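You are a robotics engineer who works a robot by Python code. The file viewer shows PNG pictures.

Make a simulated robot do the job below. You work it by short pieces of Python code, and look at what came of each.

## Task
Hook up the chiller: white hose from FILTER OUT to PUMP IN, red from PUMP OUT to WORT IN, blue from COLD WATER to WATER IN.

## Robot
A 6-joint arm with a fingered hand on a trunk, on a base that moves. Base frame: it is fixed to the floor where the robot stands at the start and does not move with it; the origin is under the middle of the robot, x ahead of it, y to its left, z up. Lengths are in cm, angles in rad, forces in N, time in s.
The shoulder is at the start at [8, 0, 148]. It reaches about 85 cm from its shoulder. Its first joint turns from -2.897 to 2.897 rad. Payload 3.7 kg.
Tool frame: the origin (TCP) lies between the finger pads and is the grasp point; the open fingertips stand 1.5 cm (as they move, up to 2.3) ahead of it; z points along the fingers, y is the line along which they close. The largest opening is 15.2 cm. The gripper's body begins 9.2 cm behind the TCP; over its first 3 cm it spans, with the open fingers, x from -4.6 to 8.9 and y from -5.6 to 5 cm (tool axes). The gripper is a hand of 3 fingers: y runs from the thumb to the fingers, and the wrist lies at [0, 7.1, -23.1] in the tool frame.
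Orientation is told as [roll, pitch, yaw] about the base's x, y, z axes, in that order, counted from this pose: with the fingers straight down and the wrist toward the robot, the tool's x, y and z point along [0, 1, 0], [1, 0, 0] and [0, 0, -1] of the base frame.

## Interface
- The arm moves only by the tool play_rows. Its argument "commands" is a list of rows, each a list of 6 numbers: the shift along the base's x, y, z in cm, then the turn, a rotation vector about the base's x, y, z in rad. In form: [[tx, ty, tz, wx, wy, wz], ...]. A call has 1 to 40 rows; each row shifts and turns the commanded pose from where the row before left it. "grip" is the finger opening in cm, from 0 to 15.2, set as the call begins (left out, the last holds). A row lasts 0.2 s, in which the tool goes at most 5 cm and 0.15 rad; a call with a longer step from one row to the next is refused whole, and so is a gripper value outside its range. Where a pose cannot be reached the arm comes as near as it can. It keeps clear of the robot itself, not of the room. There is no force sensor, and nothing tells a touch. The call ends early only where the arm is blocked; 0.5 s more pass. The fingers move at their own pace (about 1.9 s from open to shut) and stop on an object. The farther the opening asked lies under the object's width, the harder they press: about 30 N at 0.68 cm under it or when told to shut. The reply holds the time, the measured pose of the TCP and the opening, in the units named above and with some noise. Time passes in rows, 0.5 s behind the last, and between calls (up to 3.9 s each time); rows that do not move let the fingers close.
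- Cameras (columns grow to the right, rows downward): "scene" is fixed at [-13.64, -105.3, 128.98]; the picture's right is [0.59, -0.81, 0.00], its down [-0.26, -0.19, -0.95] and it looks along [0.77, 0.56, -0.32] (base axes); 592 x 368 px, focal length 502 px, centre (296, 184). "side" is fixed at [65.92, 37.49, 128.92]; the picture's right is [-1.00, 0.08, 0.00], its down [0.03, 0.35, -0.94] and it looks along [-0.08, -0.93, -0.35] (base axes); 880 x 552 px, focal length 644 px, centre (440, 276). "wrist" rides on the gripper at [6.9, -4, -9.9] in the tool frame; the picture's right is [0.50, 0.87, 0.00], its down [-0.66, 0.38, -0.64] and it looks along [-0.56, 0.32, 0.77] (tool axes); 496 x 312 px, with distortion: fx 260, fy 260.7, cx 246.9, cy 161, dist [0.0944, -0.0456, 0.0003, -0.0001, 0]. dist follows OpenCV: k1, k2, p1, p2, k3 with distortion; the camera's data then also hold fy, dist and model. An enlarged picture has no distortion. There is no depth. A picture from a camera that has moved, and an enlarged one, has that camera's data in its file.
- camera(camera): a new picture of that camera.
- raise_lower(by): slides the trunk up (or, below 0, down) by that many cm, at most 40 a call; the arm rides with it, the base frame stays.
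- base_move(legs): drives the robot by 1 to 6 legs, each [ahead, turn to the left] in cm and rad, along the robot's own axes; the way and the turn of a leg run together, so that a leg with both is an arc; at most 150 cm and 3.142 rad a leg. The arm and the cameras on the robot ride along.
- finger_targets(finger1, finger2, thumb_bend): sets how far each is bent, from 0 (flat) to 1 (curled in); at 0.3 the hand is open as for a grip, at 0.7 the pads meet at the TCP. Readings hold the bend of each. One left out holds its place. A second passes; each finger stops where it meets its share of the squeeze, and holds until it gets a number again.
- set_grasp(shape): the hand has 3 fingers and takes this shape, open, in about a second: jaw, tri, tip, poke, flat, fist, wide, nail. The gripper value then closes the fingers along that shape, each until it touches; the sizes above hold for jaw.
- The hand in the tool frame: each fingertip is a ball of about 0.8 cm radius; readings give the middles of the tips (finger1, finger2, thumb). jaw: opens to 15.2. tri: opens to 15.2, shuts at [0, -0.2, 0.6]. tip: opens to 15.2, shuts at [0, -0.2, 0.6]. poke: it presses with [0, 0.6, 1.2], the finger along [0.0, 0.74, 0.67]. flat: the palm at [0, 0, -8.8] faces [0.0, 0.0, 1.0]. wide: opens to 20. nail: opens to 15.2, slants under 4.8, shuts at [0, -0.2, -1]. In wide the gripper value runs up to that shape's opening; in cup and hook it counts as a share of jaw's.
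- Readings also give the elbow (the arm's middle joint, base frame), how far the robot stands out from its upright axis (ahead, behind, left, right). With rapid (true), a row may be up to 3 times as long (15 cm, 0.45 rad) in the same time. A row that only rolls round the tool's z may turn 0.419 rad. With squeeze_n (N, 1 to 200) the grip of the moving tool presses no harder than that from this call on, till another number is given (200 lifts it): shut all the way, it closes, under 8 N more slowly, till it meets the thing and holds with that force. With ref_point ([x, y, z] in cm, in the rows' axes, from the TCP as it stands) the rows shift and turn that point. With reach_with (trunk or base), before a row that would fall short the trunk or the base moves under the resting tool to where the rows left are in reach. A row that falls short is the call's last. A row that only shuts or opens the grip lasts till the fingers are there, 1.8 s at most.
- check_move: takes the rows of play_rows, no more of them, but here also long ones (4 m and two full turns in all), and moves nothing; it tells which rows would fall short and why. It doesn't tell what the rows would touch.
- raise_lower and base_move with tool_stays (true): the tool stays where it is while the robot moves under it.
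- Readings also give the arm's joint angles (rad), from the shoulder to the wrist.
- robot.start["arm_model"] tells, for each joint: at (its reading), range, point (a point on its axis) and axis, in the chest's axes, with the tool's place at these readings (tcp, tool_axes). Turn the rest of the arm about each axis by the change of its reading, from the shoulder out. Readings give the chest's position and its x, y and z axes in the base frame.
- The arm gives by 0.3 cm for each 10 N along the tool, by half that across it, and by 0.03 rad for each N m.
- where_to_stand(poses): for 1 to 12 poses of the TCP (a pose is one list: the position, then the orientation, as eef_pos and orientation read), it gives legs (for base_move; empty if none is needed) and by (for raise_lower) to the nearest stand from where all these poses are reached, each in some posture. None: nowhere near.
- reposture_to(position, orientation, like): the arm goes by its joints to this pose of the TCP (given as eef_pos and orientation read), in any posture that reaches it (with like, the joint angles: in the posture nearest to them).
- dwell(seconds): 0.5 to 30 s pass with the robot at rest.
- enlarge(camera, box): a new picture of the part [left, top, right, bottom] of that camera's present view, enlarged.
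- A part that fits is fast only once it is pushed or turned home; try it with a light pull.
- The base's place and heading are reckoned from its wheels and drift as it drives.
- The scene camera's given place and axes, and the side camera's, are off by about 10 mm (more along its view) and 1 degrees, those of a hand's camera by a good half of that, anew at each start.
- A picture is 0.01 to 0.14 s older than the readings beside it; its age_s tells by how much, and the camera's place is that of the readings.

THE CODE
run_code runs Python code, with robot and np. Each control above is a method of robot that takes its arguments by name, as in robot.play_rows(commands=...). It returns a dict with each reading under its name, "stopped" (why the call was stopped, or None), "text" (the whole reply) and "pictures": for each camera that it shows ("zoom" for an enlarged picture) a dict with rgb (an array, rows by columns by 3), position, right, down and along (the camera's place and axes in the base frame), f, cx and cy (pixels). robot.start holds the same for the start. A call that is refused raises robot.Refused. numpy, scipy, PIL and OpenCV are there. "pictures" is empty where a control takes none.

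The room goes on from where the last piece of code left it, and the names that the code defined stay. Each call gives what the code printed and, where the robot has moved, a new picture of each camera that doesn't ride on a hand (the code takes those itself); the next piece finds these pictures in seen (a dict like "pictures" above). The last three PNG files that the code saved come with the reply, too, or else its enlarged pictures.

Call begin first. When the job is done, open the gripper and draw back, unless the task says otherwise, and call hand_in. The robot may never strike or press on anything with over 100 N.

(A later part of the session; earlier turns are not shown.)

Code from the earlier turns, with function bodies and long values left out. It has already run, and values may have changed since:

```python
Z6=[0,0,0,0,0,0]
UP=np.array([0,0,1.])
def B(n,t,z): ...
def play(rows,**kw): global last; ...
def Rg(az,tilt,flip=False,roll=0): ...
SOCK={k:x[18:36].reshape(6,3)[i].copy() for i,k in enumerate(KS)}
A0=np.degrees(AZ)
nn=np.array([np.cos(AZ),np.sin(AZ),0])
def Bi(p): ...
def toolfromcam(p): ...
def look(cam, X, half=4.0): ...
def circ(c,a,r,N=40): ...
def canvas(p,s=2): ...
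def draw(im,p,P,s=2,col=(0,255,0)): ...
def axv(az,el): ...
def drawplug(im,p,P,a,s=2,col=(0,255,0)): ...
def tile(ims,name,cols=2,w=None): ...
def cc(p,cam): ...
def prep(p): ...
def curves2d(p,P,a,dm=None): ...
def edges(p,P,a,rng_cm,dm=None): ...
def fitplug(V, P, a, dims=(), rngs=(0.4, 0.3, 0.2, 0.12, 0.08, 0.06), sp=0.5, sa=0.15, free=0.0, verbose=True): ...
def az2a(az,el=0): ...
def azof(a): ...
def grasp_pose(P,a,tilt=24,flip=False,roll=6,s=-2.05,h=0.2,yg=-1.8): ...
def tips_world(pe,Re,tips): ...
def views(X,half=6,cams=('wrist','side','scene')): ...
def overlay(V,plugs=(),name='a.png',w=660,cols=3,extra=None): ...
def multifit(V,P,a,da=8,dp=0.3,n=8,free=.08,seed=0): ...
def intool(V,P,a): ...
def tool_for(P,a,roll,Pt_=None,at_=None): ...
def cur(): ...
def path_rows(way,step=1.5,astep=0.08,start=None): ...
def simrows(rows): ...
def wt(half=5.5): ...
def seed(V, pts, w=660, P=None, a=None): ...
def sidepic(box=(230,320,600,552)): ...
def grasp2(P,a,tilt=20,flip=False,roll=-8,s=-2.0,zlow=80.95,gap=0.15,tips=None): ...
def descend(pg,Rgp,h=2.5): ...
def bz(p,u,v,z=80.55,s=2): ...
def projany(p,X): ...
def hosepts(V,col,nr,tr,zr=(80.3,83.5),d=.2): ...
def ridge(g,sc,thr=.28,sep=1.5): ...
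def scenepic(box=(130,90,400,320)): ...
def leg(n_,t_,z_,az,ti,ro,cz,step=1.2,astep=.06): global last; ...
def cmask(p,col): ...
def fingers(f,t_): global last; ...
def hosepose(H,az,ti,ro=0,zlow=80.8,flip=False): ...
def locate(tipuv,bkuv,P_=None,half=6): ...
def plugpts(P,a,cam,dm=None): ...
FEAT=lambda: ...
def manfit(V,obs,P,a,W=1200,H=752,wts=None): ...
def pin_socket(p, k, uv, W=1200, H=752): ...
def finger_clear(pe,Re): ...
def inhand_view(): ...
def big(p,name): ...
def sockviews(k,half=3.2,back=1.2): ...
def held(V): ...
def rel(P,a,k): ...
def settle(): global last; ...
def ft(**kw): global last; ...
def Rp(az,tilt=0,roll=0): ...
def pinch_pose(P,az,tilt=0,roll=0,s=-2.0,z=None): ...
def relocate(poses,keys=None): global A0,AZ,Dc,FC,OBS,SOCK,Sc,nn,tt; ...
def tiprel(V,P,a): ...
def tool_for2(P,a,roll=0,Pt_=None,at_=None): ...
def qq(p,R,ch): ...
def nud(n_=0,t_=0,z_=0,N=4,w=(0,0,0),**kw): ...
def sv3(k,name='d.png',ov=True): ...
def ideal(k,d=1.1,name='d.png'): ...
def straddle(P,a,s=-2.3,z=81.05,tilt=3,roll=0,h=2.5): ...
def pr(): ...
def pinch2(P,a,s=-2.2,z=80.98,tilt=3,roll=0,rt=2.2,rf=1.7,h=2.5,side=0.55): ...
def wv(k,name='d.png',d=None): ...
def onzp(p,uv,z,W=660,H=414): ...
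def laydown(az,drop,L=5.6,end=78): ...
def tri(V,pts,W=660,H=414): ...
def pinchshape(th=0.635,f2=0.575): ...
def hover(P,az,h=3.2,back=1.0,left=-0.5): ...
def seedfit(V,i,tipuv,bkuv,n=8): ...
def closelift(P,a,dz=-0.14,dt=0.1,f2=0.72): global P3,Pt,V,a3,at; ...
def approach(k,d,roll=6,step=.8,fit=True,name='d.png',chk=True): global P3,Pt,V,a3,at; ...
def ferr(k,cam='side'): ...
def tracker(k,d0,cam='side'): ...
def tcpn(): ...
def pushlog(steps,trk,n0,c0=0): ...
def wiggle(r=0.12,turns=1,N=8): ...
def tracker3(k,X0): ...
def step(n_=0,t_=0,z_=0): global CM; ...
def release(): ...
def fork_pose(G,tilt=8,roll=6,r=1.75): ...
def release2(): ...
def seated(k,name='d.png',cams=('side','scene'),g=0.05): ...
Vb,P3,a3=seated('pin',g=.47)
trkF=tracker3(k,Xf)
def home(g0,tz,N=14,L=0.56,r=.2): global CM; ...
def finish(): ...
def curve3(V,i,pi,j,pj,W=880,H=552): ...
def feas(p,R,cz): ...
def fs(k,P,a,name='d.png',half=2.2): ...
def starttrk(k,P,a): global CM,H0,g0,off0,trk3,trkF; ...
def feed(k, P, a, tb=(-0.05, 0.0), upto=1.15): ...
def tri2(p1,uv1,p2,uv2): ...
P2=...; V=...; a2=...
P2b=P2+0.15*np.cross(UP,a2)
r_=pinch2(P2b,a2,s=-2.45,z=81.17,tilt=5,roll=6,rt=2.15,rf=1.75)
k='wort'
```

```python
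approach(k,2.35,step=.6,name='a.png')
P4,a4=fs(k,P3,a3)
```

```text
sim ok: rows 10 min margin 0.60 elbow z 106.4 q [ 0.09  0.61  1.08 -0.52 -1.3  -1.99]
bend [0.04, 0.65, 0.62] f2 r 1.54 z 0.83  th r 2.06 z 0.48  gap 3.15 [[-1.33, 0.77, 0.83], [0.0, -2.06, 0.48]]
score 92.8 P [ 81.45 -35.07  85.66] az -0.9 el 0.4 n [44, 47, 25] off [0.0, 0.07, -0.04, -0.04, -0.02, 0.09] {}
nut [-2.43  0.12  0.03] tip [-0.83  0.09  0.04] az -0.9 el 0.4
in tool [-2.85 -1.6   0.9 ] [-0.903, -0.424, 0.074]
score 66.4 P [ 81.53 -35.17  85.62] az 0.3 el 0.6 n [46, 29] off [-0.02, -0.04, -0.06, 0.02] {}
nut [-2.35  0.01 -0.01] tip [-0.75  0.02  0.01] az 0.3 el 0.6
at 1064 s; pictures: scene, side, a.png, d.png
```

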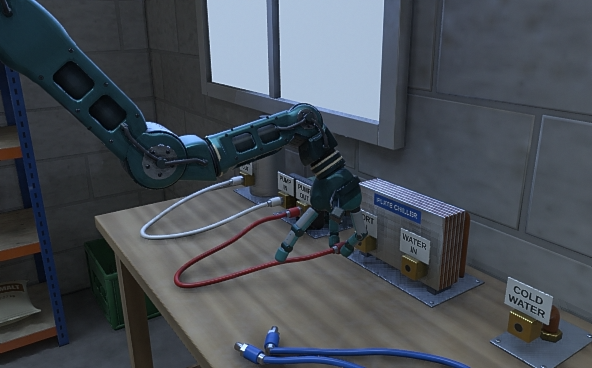

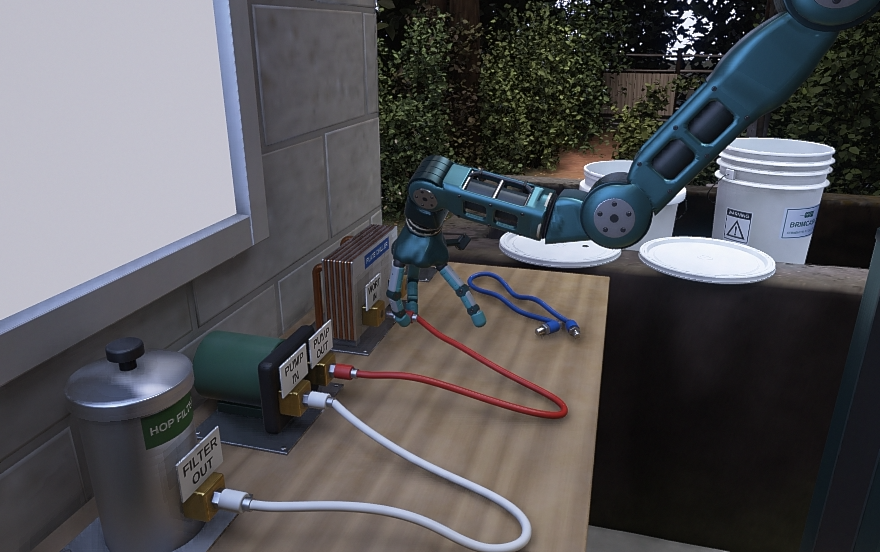

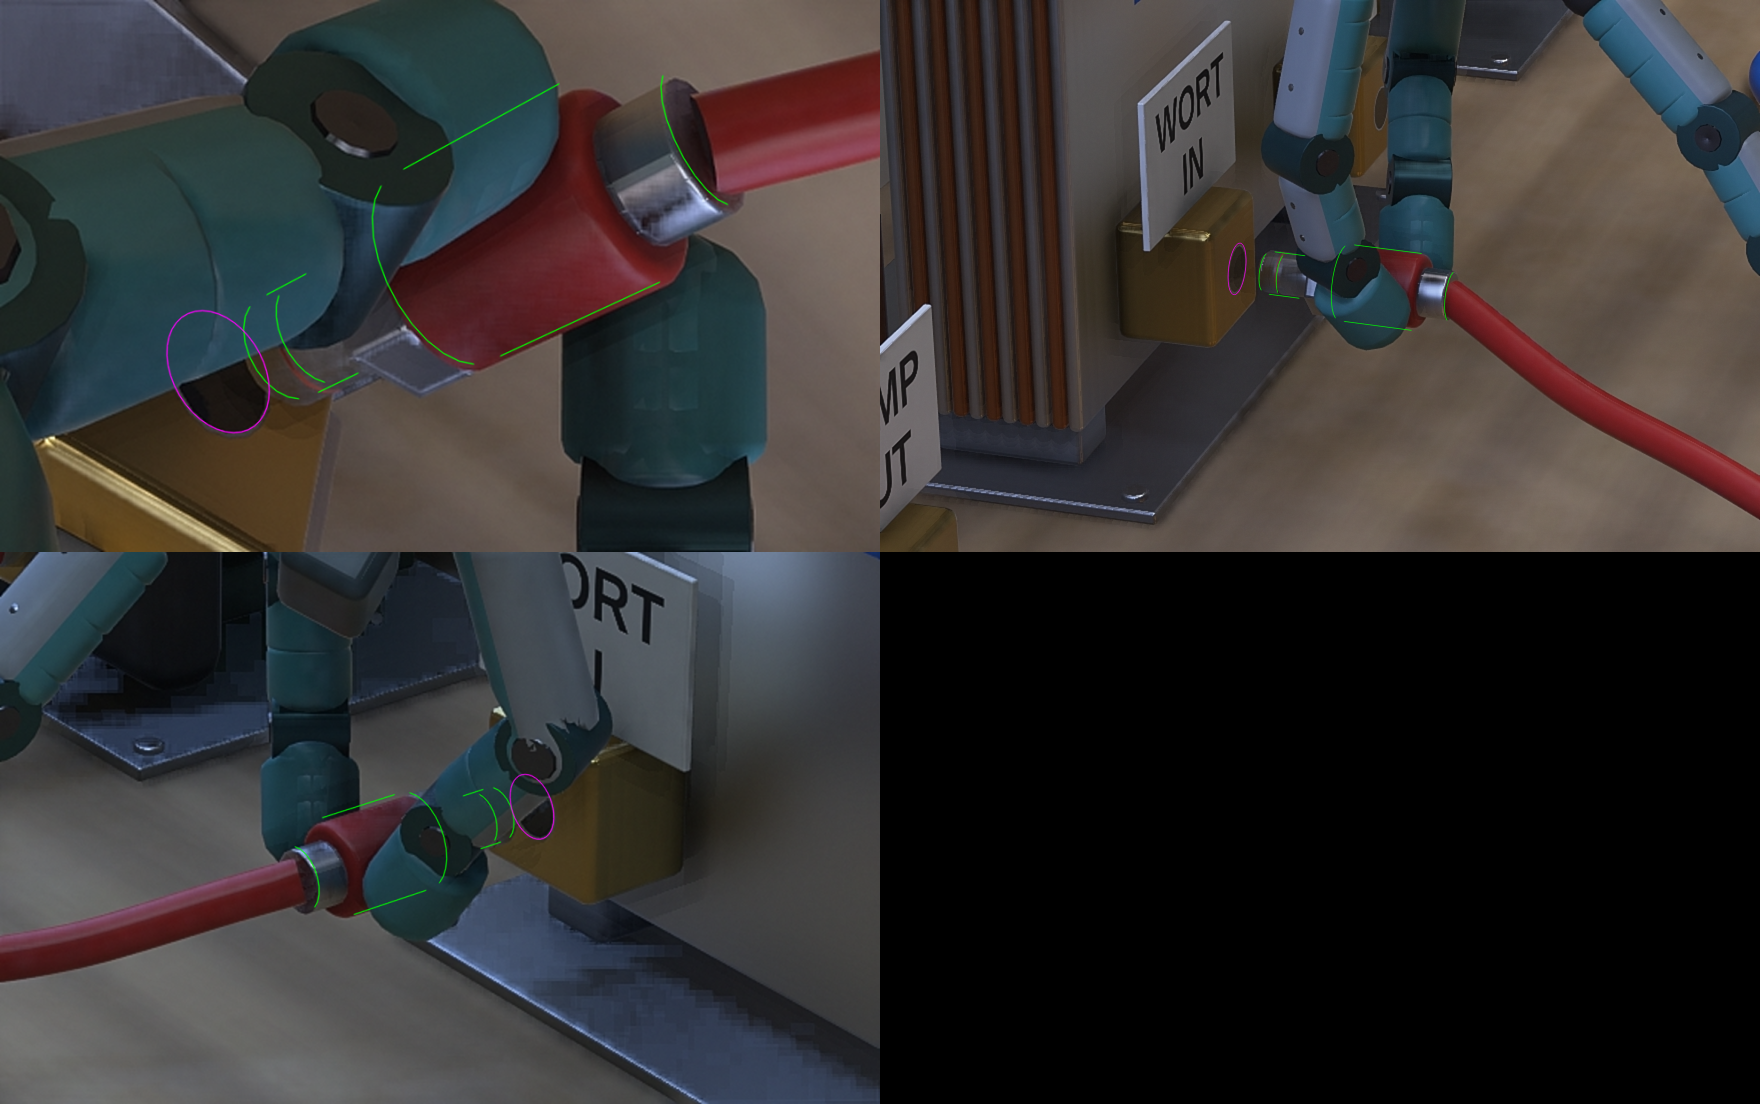

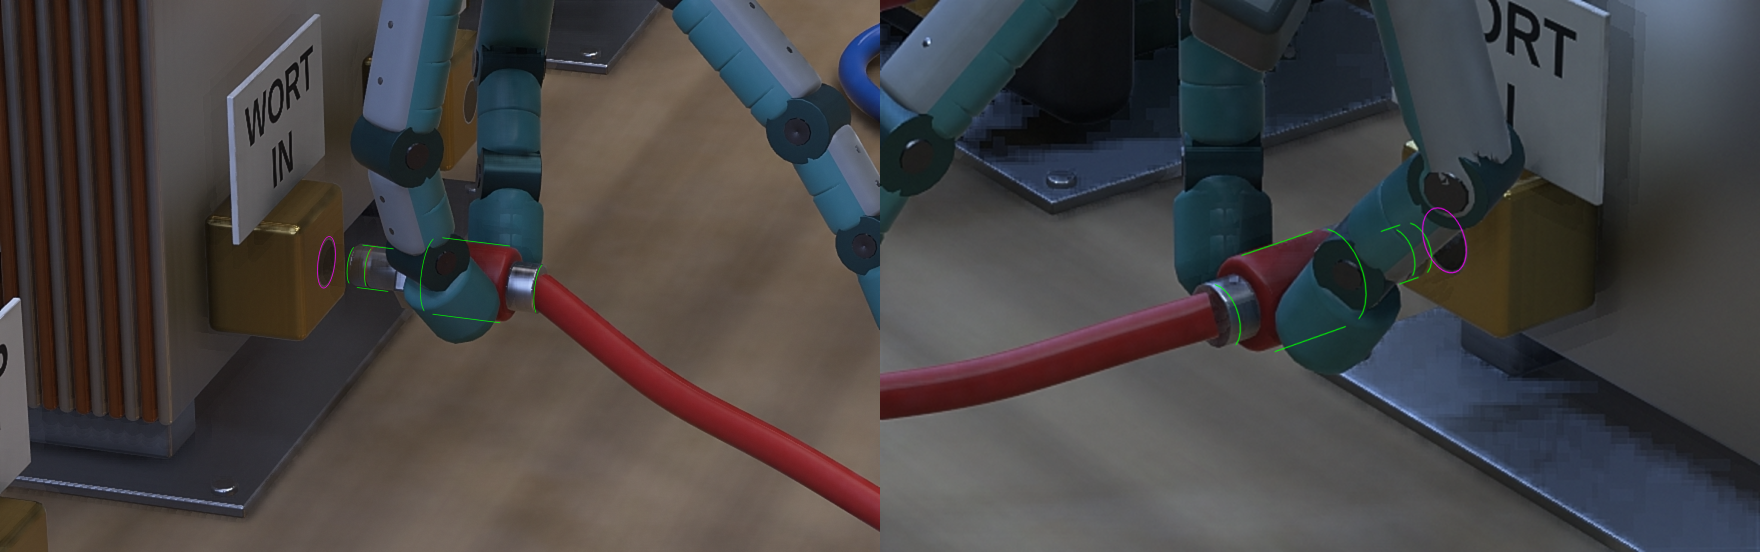

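```python
P5=feed(k,P4,a4,tb=(-0.08,0.0));pr()
overlay([look('wrist',SOCK[k]-1.6*nn,4.2),ferr(k),ferr(k,'scene')],[],'b.png',w=880,cols=2)
```

```text
g0 2.35 ferrule rel [-5.95 -0.   -0.05]
cmd [ 0.35 -0.08 -0.01] hand [ 0.33 -0.1  -0.02] plug [ 0.36 -0.09  0.01] 0.01 [0.95, 0.96]
cmd [ 0.7  -0.09 -0.02] hand [ 0.61 -0.13 -0.04] plug [ 0.65 -0.19 -0.04] 0.01 [0.96, 0.97]
cmd [ 1.05 -0.02  0.  ] hand [ 0.98 -0.1  -0.01] plug [ 1.02 -0.06  0.02] 0.02 [0.96, 0.96]
cmd [ 1.23 -0.06 -0.02] hand [ 1.15 -0.13  0.01] plug [ 1.18 -0.13  0.02] 0.01 [0.95, 0.96]
bend [0.04, 0.65, 0.62] f2 r 1.54 z 0.83  th r 2.06 z 0.48  gap 3.15 [[-1.33, 0.77, 0.83], [0.0, -2.06, 0.48]]
at 1067 s; pictures: scene, side, b.png
```

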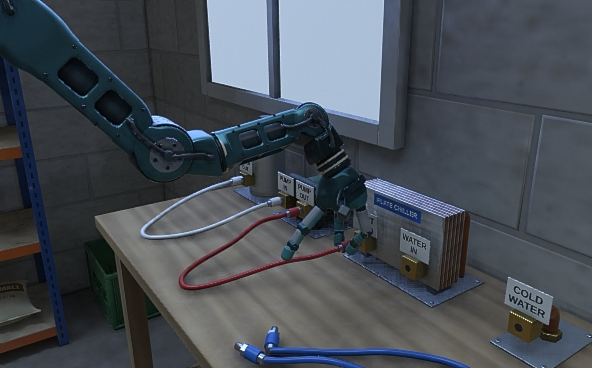

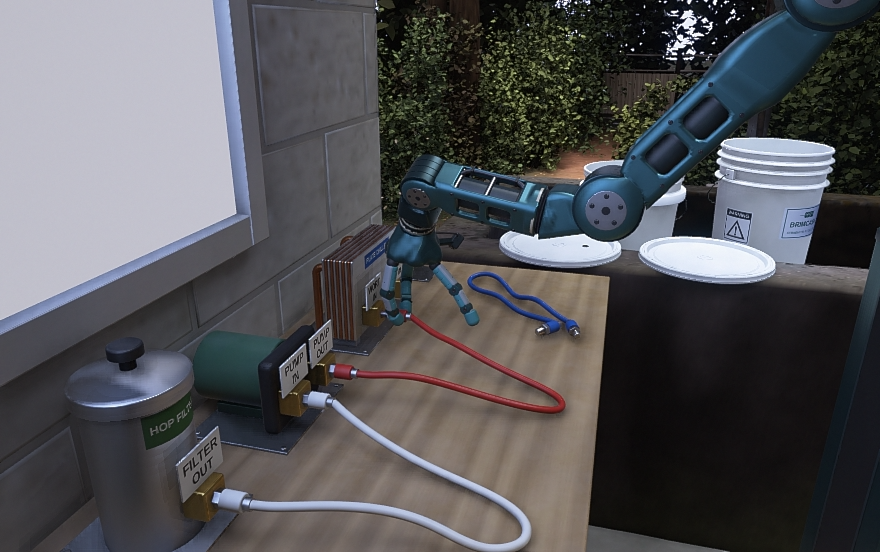

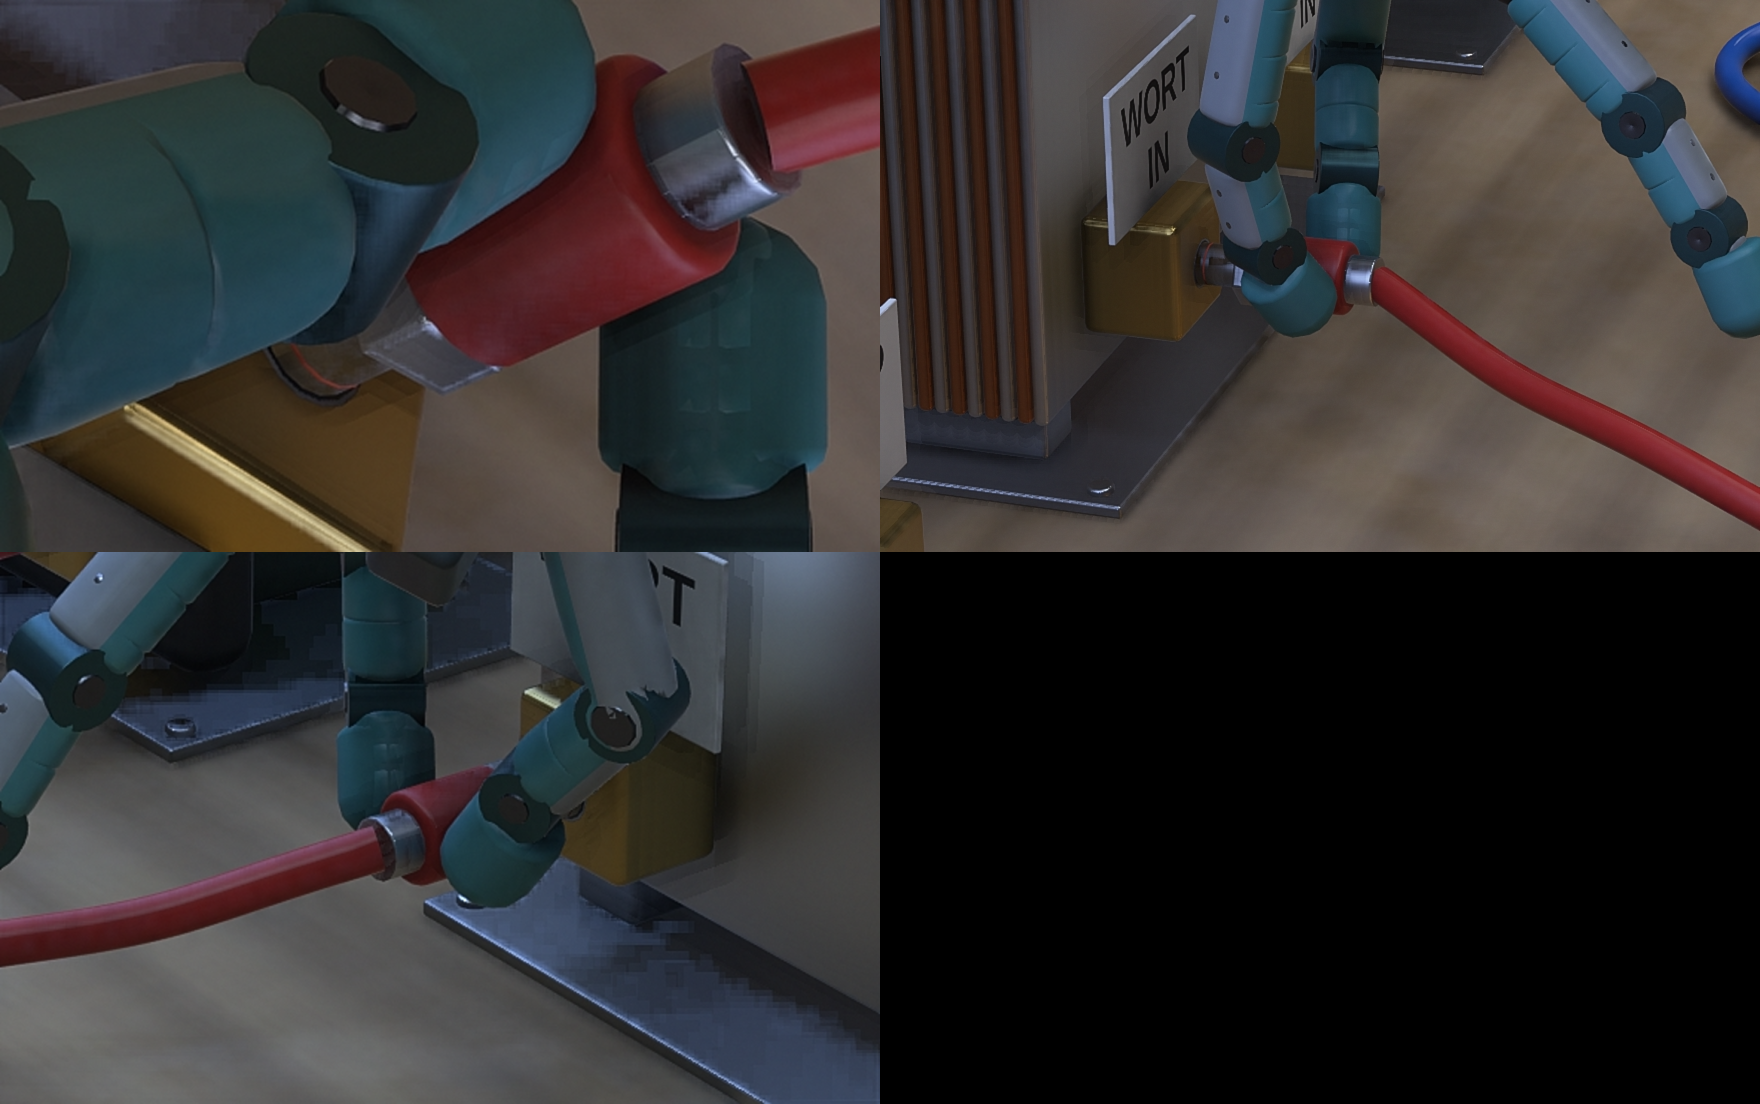

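```python
starttrk(k,P5,a4)
step(.3,0,0);step(.3);step(.25)
home(g0,(0.03,0.03),N=12,r=.2)
overlay([look('wrist',SOCK[k]-2.0*nn,4.2),ferr(k),ferr(k,'scene')],[],'a.png',w=880,cols=2)
```

```text
g0 1.17 ferrule rel [-4.77 -0.13 -0.03]
cmd [0.3 0.  0. ] hand [0.17 0.07 0.02] plug [ 0.13 -0.01 -0.02] 0.0 [0.94, 0.96]
cmd [0.6 0.  0. ] hand [ 0.24  0.06 -0.06] plug [ 0.23 -0.01 -0.07] 0.0 [0.94, 0.95]
cmd [0.85 0.   0.  ] hand [ 0.69 -0.06 -0.04] plug [ 0.64  0.03 -0.1 ] 0.01 [0.93, 0.97]
cmd [0.85 0.   0.  ] lag [0.16 0.06 0.04] plug [ 0.64  0.03 -0.1 ] gap 0.53 0.01 [0.93, 0.97] [[-1.33, 0.77, 0.83], [0.0, -2.06, 0.48]]
cmd [1.15 0.   0.08] lag [0.27 0.01 0.16] plug [ 0.79  0.06 -0.04] gap 0.38 0.01 [0.97, 0.97] [[-1.33, 0.77, 0.83], [0.0, -2.06, 0.48]]
cmd [ 1.44 -0.02  0.12] lag [ 0.47 -0.08  0.14] plug [ 0.86  0.06 -0.07] gap 0.31 0.01 [0.93, 0.98] [[-1.33, 0.77, 0.83], [0.0, -2.06, 0.48]]
cmd [ 1.53 -0.04  0.18] lag [ 0.53 -0.05  0.1 ] plug [0.9  0.06 0.02] gap 0.27 0.01 [0.93, 0.96] [[-1.33, 0.77, 0.83], [0.02, -2.07, 0.53]]
cmd [ 1.56 -0.05  0.19] lag [ 0.49 -0.03  0.08] plug [0.94 0.01 0.  ] gap 0.23 0.0 [0.96, 0.98] [[-1.33, 0.77, 0.83], [0.02, -2.07, 0.53]]
cmd [ 1.62 -0.04  0.2 ] lag [ 0.38 -0.12  0.15] plug [1.03 0.02 0.01] gap 0.14 0.01 [0.93, 0.97] [[-1.33, 0.77, 0.83], [0.02, -2.07, 0.53]]
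cmd [ 1.8  -0.04  0.22] lag [0.48 0.04 0.13] plug [ 1.09  0.04 -0.05] gap 0.08 0.01 [0.97, 0.97] [[-1.33, 0.77, 0.83], [0.02, -2.07, 0.53]]
cmd [ 1.88 -0.04  0.26] lag [0.41 0.03 0.09] plug [ 1.17  0.03 -0.02] gap 0.00 0.01 [0.96, 0.98] [[-1.33, 0.77, 0.83], [0.02, -2.07, 0.53]]
cmd [ 2.04 -0.04  0.29] lag [ 0.49 -0.02  0.17] plug [ 1.25  0.05 -0.01] gap -0.08 0.02 [0.96, 0.97] [[-1.33, 0.77, 0.83], [0.02, -2.07, 0.53]]
cmd [ 2.11 -0.05  0.32] lag [0.51 0.   0.2 ] plug [ 1.3  -0.01 -0.06] gap -0.13 0.02 [0.96, 0.97] [[-1.33, 0.77, 0.83], [0.02, -2.07, 0.53]]
cmd [ 2.16 -0.03  0.32] lag [0.56 0.03 0.15] plug [ 1.29 -0.05 -0.05] gap -0.12 0.01 [0.96, 0.96] [[-1.33, 0.77, 0.83], [0.02, -2.07, 0.53]]
cmd [2.17 0.02 0.37] lag [0.49 0.1  0.21] plug [ 1.29 -0.05 -0.05] gap -0.12 0.01 [0.96, 0.96] [[-1.33, 0.77, 0.83], [0.02, -2.07, 0.53]]
HOME
at 1101 s; pictures: scene, side, a.png
```

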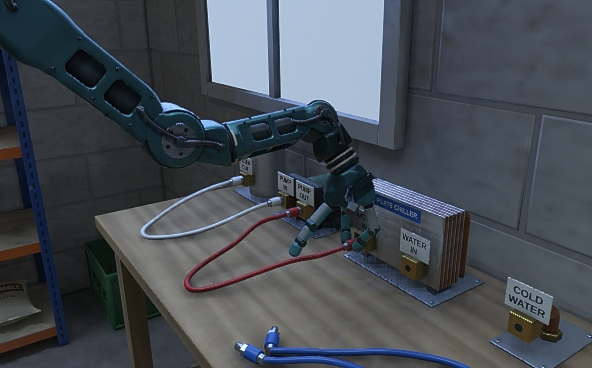

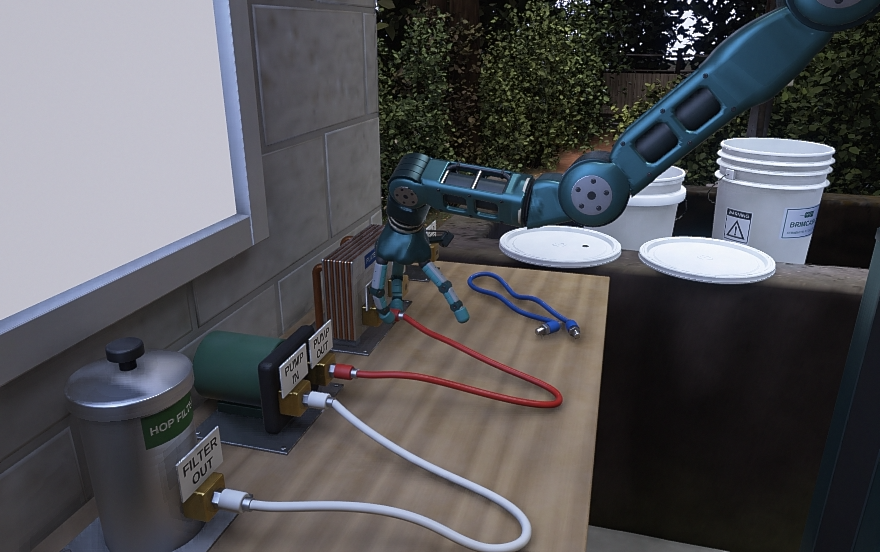

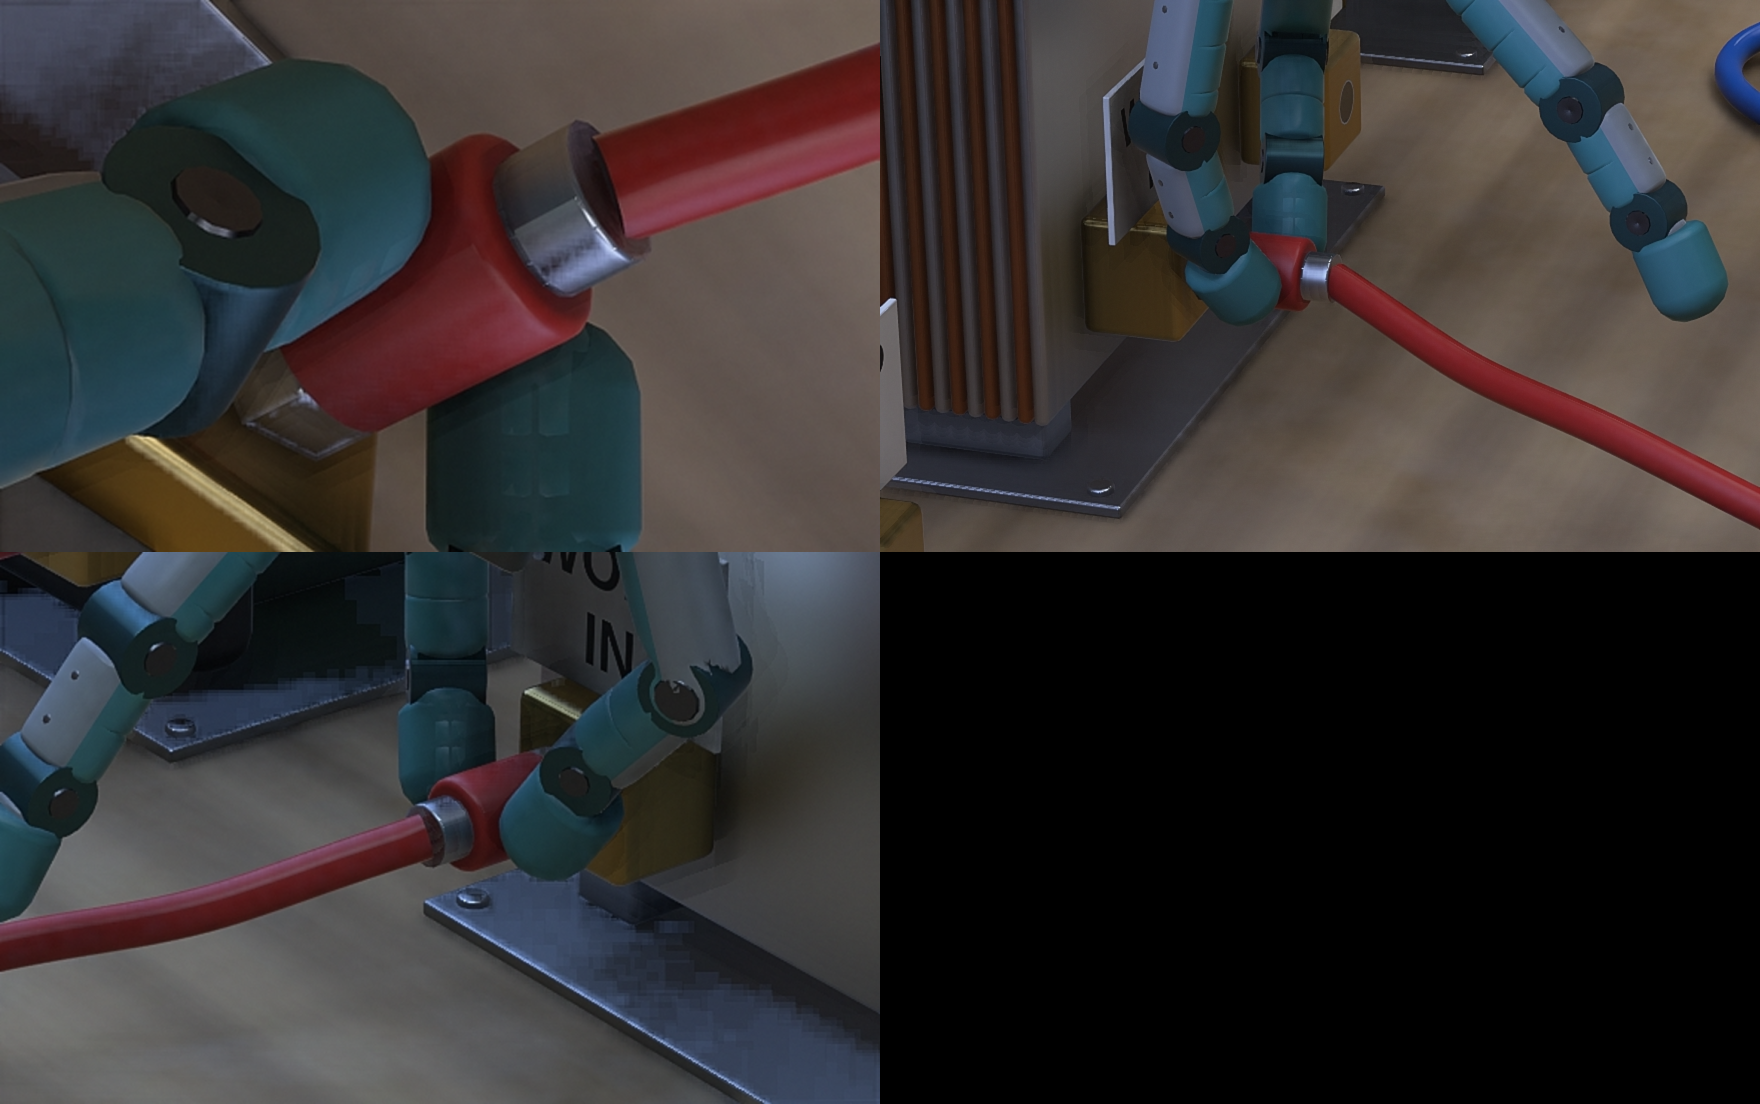

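```python
finish();print(trkF())
_=seated('wort')
```

```text
cmd [ 1.56 -0.03  0.26] hand [ 1.63 -0.08  0.13] plug [ 1.3  -0.05 -0.05] 0.01 [0.96, 0.97]
cmd [ 1.36 -0.03  0.26] hand [ 1.6  -0.08  0.14] plug [ 1.3  -0.05 -0.04] 0.01 [0.93, 0.98]
cmd [ 1.91 -0.03  0.26] hand [ 1.67 -0.05  0.08] plug [ 1.3  -0.05 -0.04] 0.01 [0.93, 0.97]
cmd [ 1.66 -0.03  0.26] hand [ 1.63 -0.02  0.12] plug [ 1.3  -0.05 -0.04] 0.01 [0.93, 0.97]
bend [0.04, 0.62, 0.6] f2 r 2.34 z 0.59  th r 2.76 z 0.58  gap 4.45 [[-2.01, 1.2, 0.59], [0.01, -2.76, 0.58]]
(array([ 1.3 , -0.06, -0.04]), 0.01, [0.92, 0.96])
score 98.8 P [ 83.9  -35.17  85.67] az 0.3 el 0.6 n [53, 66] off [-0.02, -0.05, -0.01, 0.05] {}
nut [0.03 0.01 0.04] tip [1.63 0.02 0.06] az 0.3 el 0.6
at 1110 s; pictures: scene, side, d.png
```

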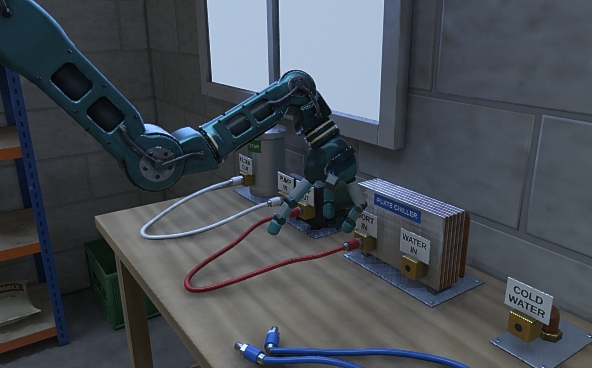

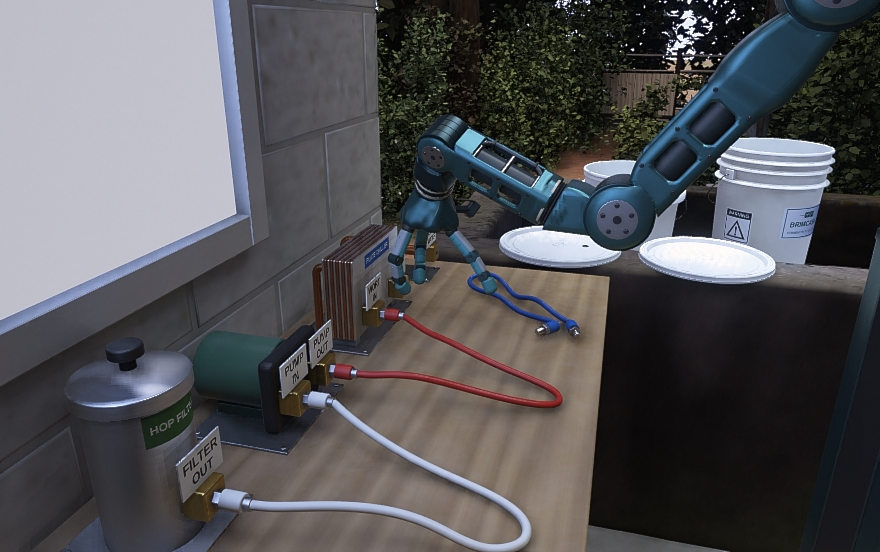

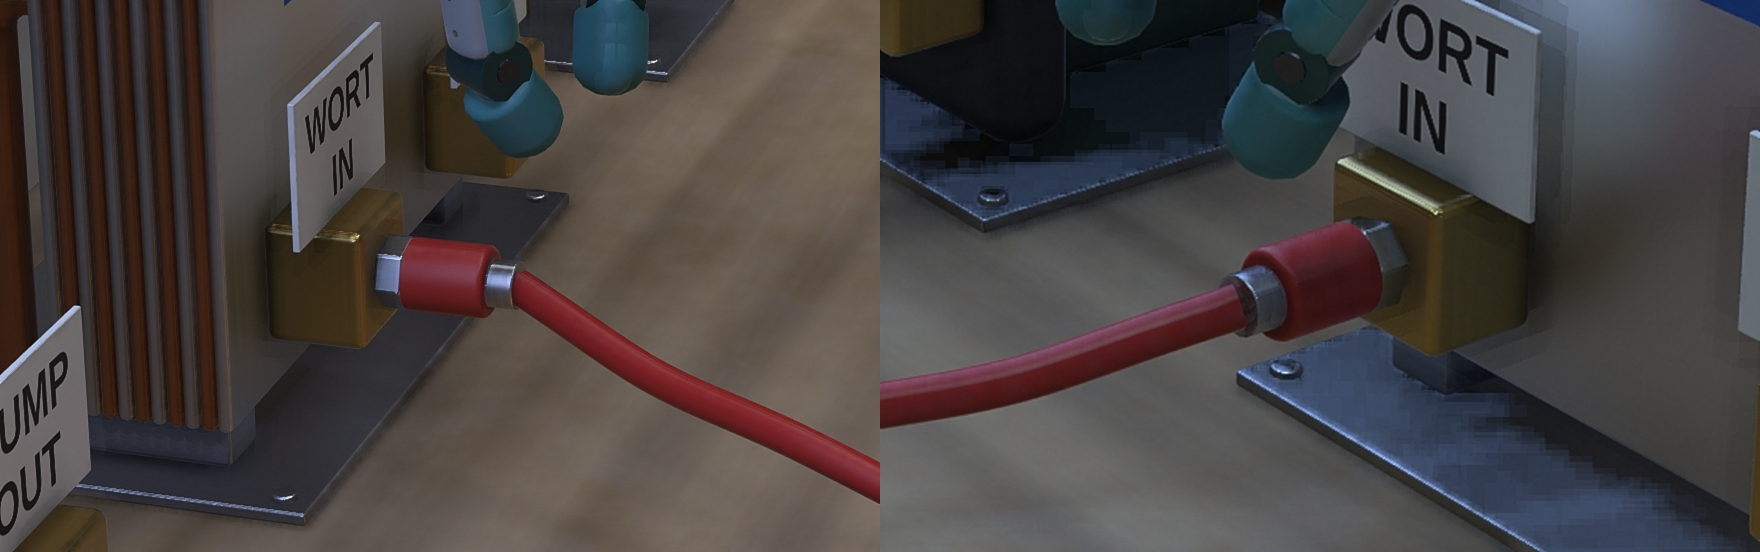

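```python
nud(-3,0,1,2)
last=robot.raise_lower(by=7.0)
play([Z6],squeeze_n=20);fingers(0.70,0.575)
leg(60,-53,93,-30,5,0,145,step=2,astep=.1)
X=B(60,-52,81)
V=[look('wrist',X,25),look('side',X,16),look('scene',B(60,-50,81),12)]
overlay(V,[],'a.png',w=880,cols=2)
```

```text
{'gripper_width': 2.31, 'bend': [0.7, 0.7, 0.57], 'fingertips': [[0.79, 0.63, 0.6], [-0.84, 0.35, 0.62], [-0.04, -3.31, 0.65]]}
sim ok: rows 13 min margin 0.31 elbow z 111.0 q [ 0.51  0.3   1.5  -0.71 -1.69 -1.64]
{'eef_pos': [37.61, -70.7, 92.95], 'gripper_width': 2.31, 'stopped': None}
at 1120 s; pictures: scene, side, a.png
```

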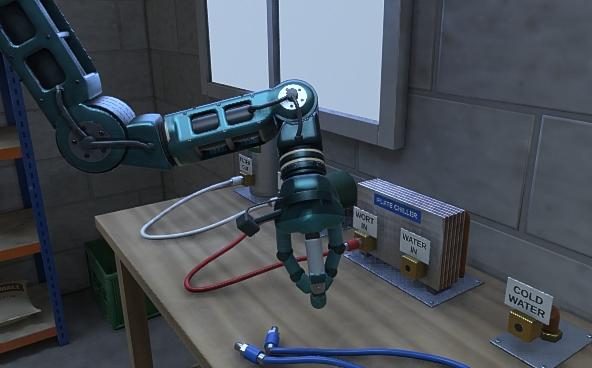

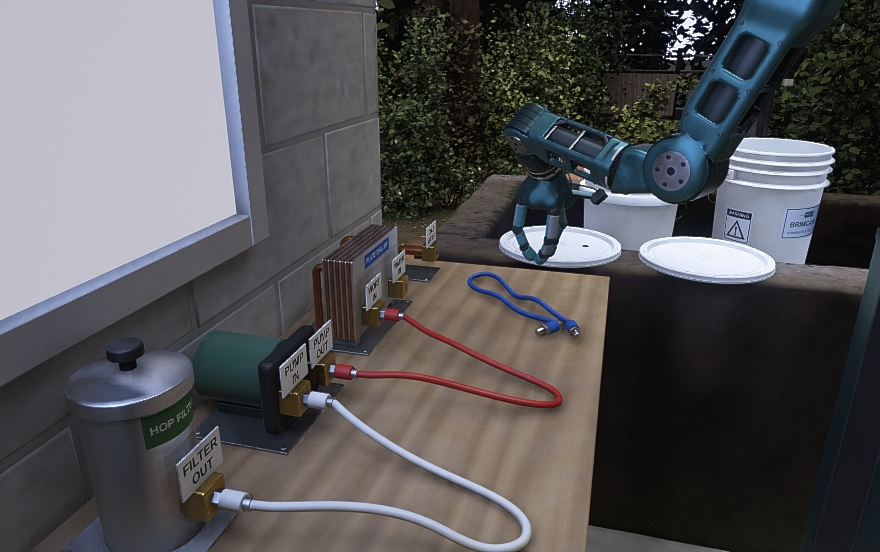

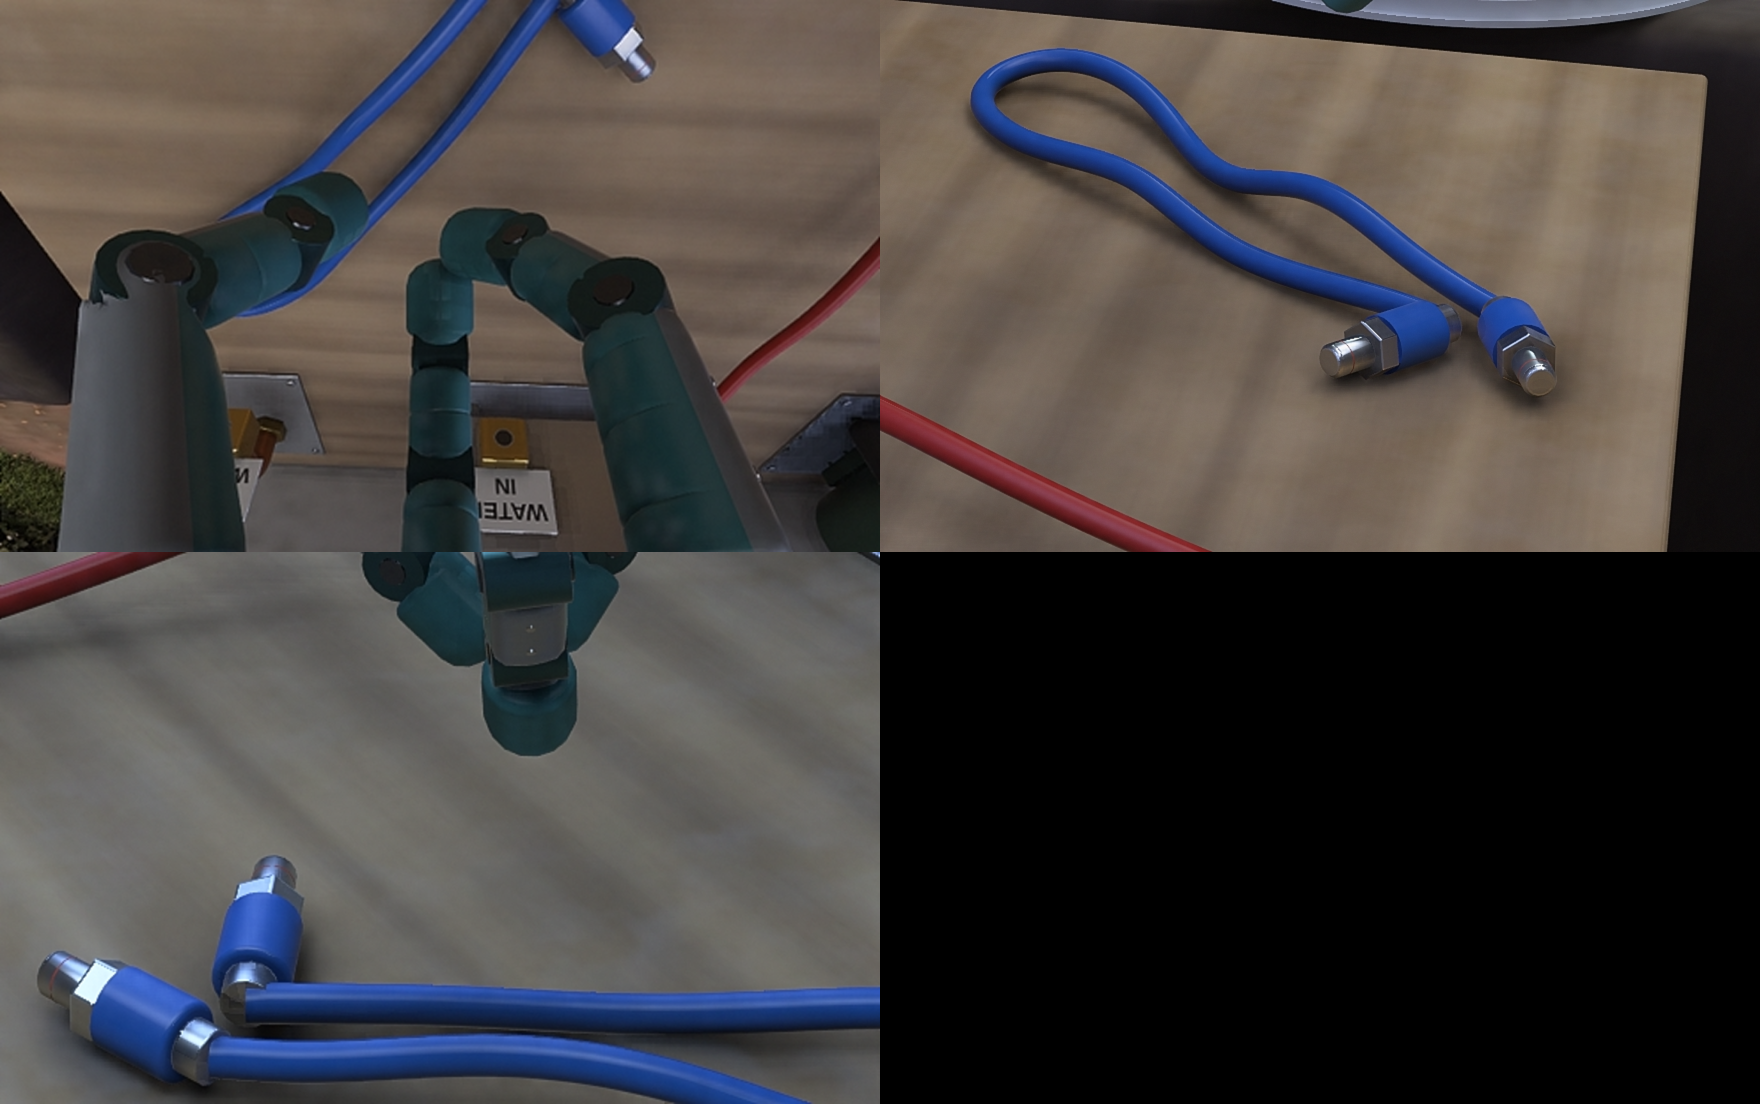

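```python
print('A');UA=curve3(V,2,[(248,1004),(330,1003),(420,1004),(520,1008),(620,1012),(740,1010),(860,1007)],1,[(1440,318),(1400,302),(1350,290),(1290,273),(1240,251),(1190,216),(1140,178),(1090,160),(1040,148)])
print('B');UB=curve3(V,2,[(212,1057),(300,1061),(400,1057),(490,1054),(580,1063),(680,1083)],1,[(1488,305),(1440,277),(1390,237),(1345,203),(1300,184),(1250,179),(1215,168)])
for uv in((985,100),(1010,70),(1060,58),(1110,70)):print('apex',Bi(onzp(V[1],(uv[0]-880,uv[1]),80.7,880,552)))
f=lambda uv:onzp(V[2],(uv[0],uv[1]-552),81.15,880,552)
for tip,bk in(((275,868),(243,1003)),((52,975),(205,1055))):
    T_,B_=f(tip),f(bk);print(Bi(T_),Bi(B_),azof((T_-B_)/np.linalg.norm(T_-B_))-A0)
```

```text
A
[ 54.9  -48.76  81.03] e 0.61
[ 56.57 -50.01  81.12] e 0.02
[ 58.57 -51.15  80.93] e 0.02
[ 60.75 -52.47  80.69] e 0.01
[ 62.81 -53.97  80.62] e 0.01
[ 65.1  -55.95  80.92] e 0.00
[ 67.26 -58.02  81.37] e 0.03
B
[ 53.1  -50.    81.04] e 0.91
[ 54.73 -51.49  81.15] e 0.01
[ 56.6  -53.13  81.49] e 0.01
[ 58.17 -54.72  81.9 ] e 0.01
[ 59.63 -56.4   82.07] e 0.01
[ 61.29 -58.17  81.91] e 0.00
apex [ 75.71 -66.86  80.7 ]
apex [ 75.49 -70.63  80.7 ]
apex [ 73.76 -72.66  80.7 ]
apex [ 71.43 -71.79  80.7 ]
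[ 58.43 -44.4   81.15] [ 54.74 -48.79  81.15] 49.90226852984177
[ 51.28 -45.03  81.15] [ 52.92 -49.96  81.15] 108.40916772354561
at 1120 s; pictures: none, as the robot has not moved
```

```python
fingers(0.70,0.68)
C0=np.array([74,-69.]);way=[]
for an in np.linspace(144,108,7):
    xy=C0+26.1*np.array([np.cos(np.radians(an)),np.sin(np.radians(an))])
    way.append((B(xy[0],xy[1],81.75),Rg(A0-45+(144-an)*0.1,0)))
p0,R0=way[0]
rows=path_rows([(p0+3*UP,R0)]+way,step=1.0,astep=.08)
ok=simrows(rows)
print(tips_world(p0,R0,np.array(last['fingertips'])))
```

```text
{'gripper_width': 0.34, 'bend': [0.7, 0.7, 0.68], 'fingertips': [[0.79, 0.63, 0.6], [-0.84, 0.35, 0.62], [0.04, -1.23, 0.64]]}
sim ok: rows 32 min margin 0.57 elbow z 111.8 q [ 0.26  0.47  0.79 -0.72 -1.36 -1.33]
[[ 52.77 -52.65  81.15]
 [ 53.73 -54.01  81.13]
 [ 51.99 -54.5   81.11]]
at 1121 s; pictures: scene, side
```

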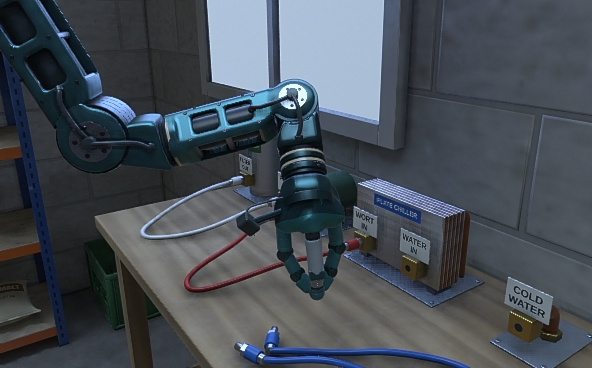

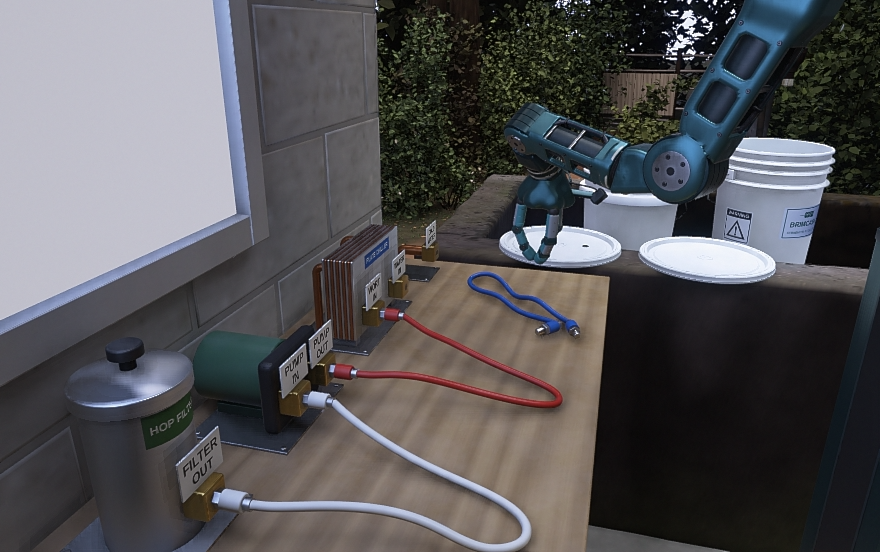

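```python
way=[]
for an in np.linspace(145.5,108,7):
    xy=C0+25.3*np.array([np.cos(np.radians(an)),np.sin(np.radians(an))])
    way.append((B(xy[0],xy[1],81.75),Rg(A0-45+(144-an)*0.1,0)))
p0,R0=way[0]
play(path_rows([(p0+2.5*UP,R0)],step=1.5,astep=.08))
descend(p0,R0,h=2.5)
play(path_rows(way[1:4],step=.6,astep=.05))
X=B(62,-50,81)
V=[look('wrist',X,16),look('side',B(64,-55,81),17),look('scene',B(64,-52,81),14)]
overlay(V,[],'a.png',w=880,cols=2)
```

```text
at [ 30.47 -69.87  84.05] err [-0.17 -0.05 -0.2 ] aerr [0.001, 0.001, -0.001] q [0.665, 0.387, 0.0, 1.03, -0.595, -1.792, -1.035] chz 144.9
off [ 0.06 -0.26 -0.03]
at 1131 s; pictures: scene, side, a.png
```

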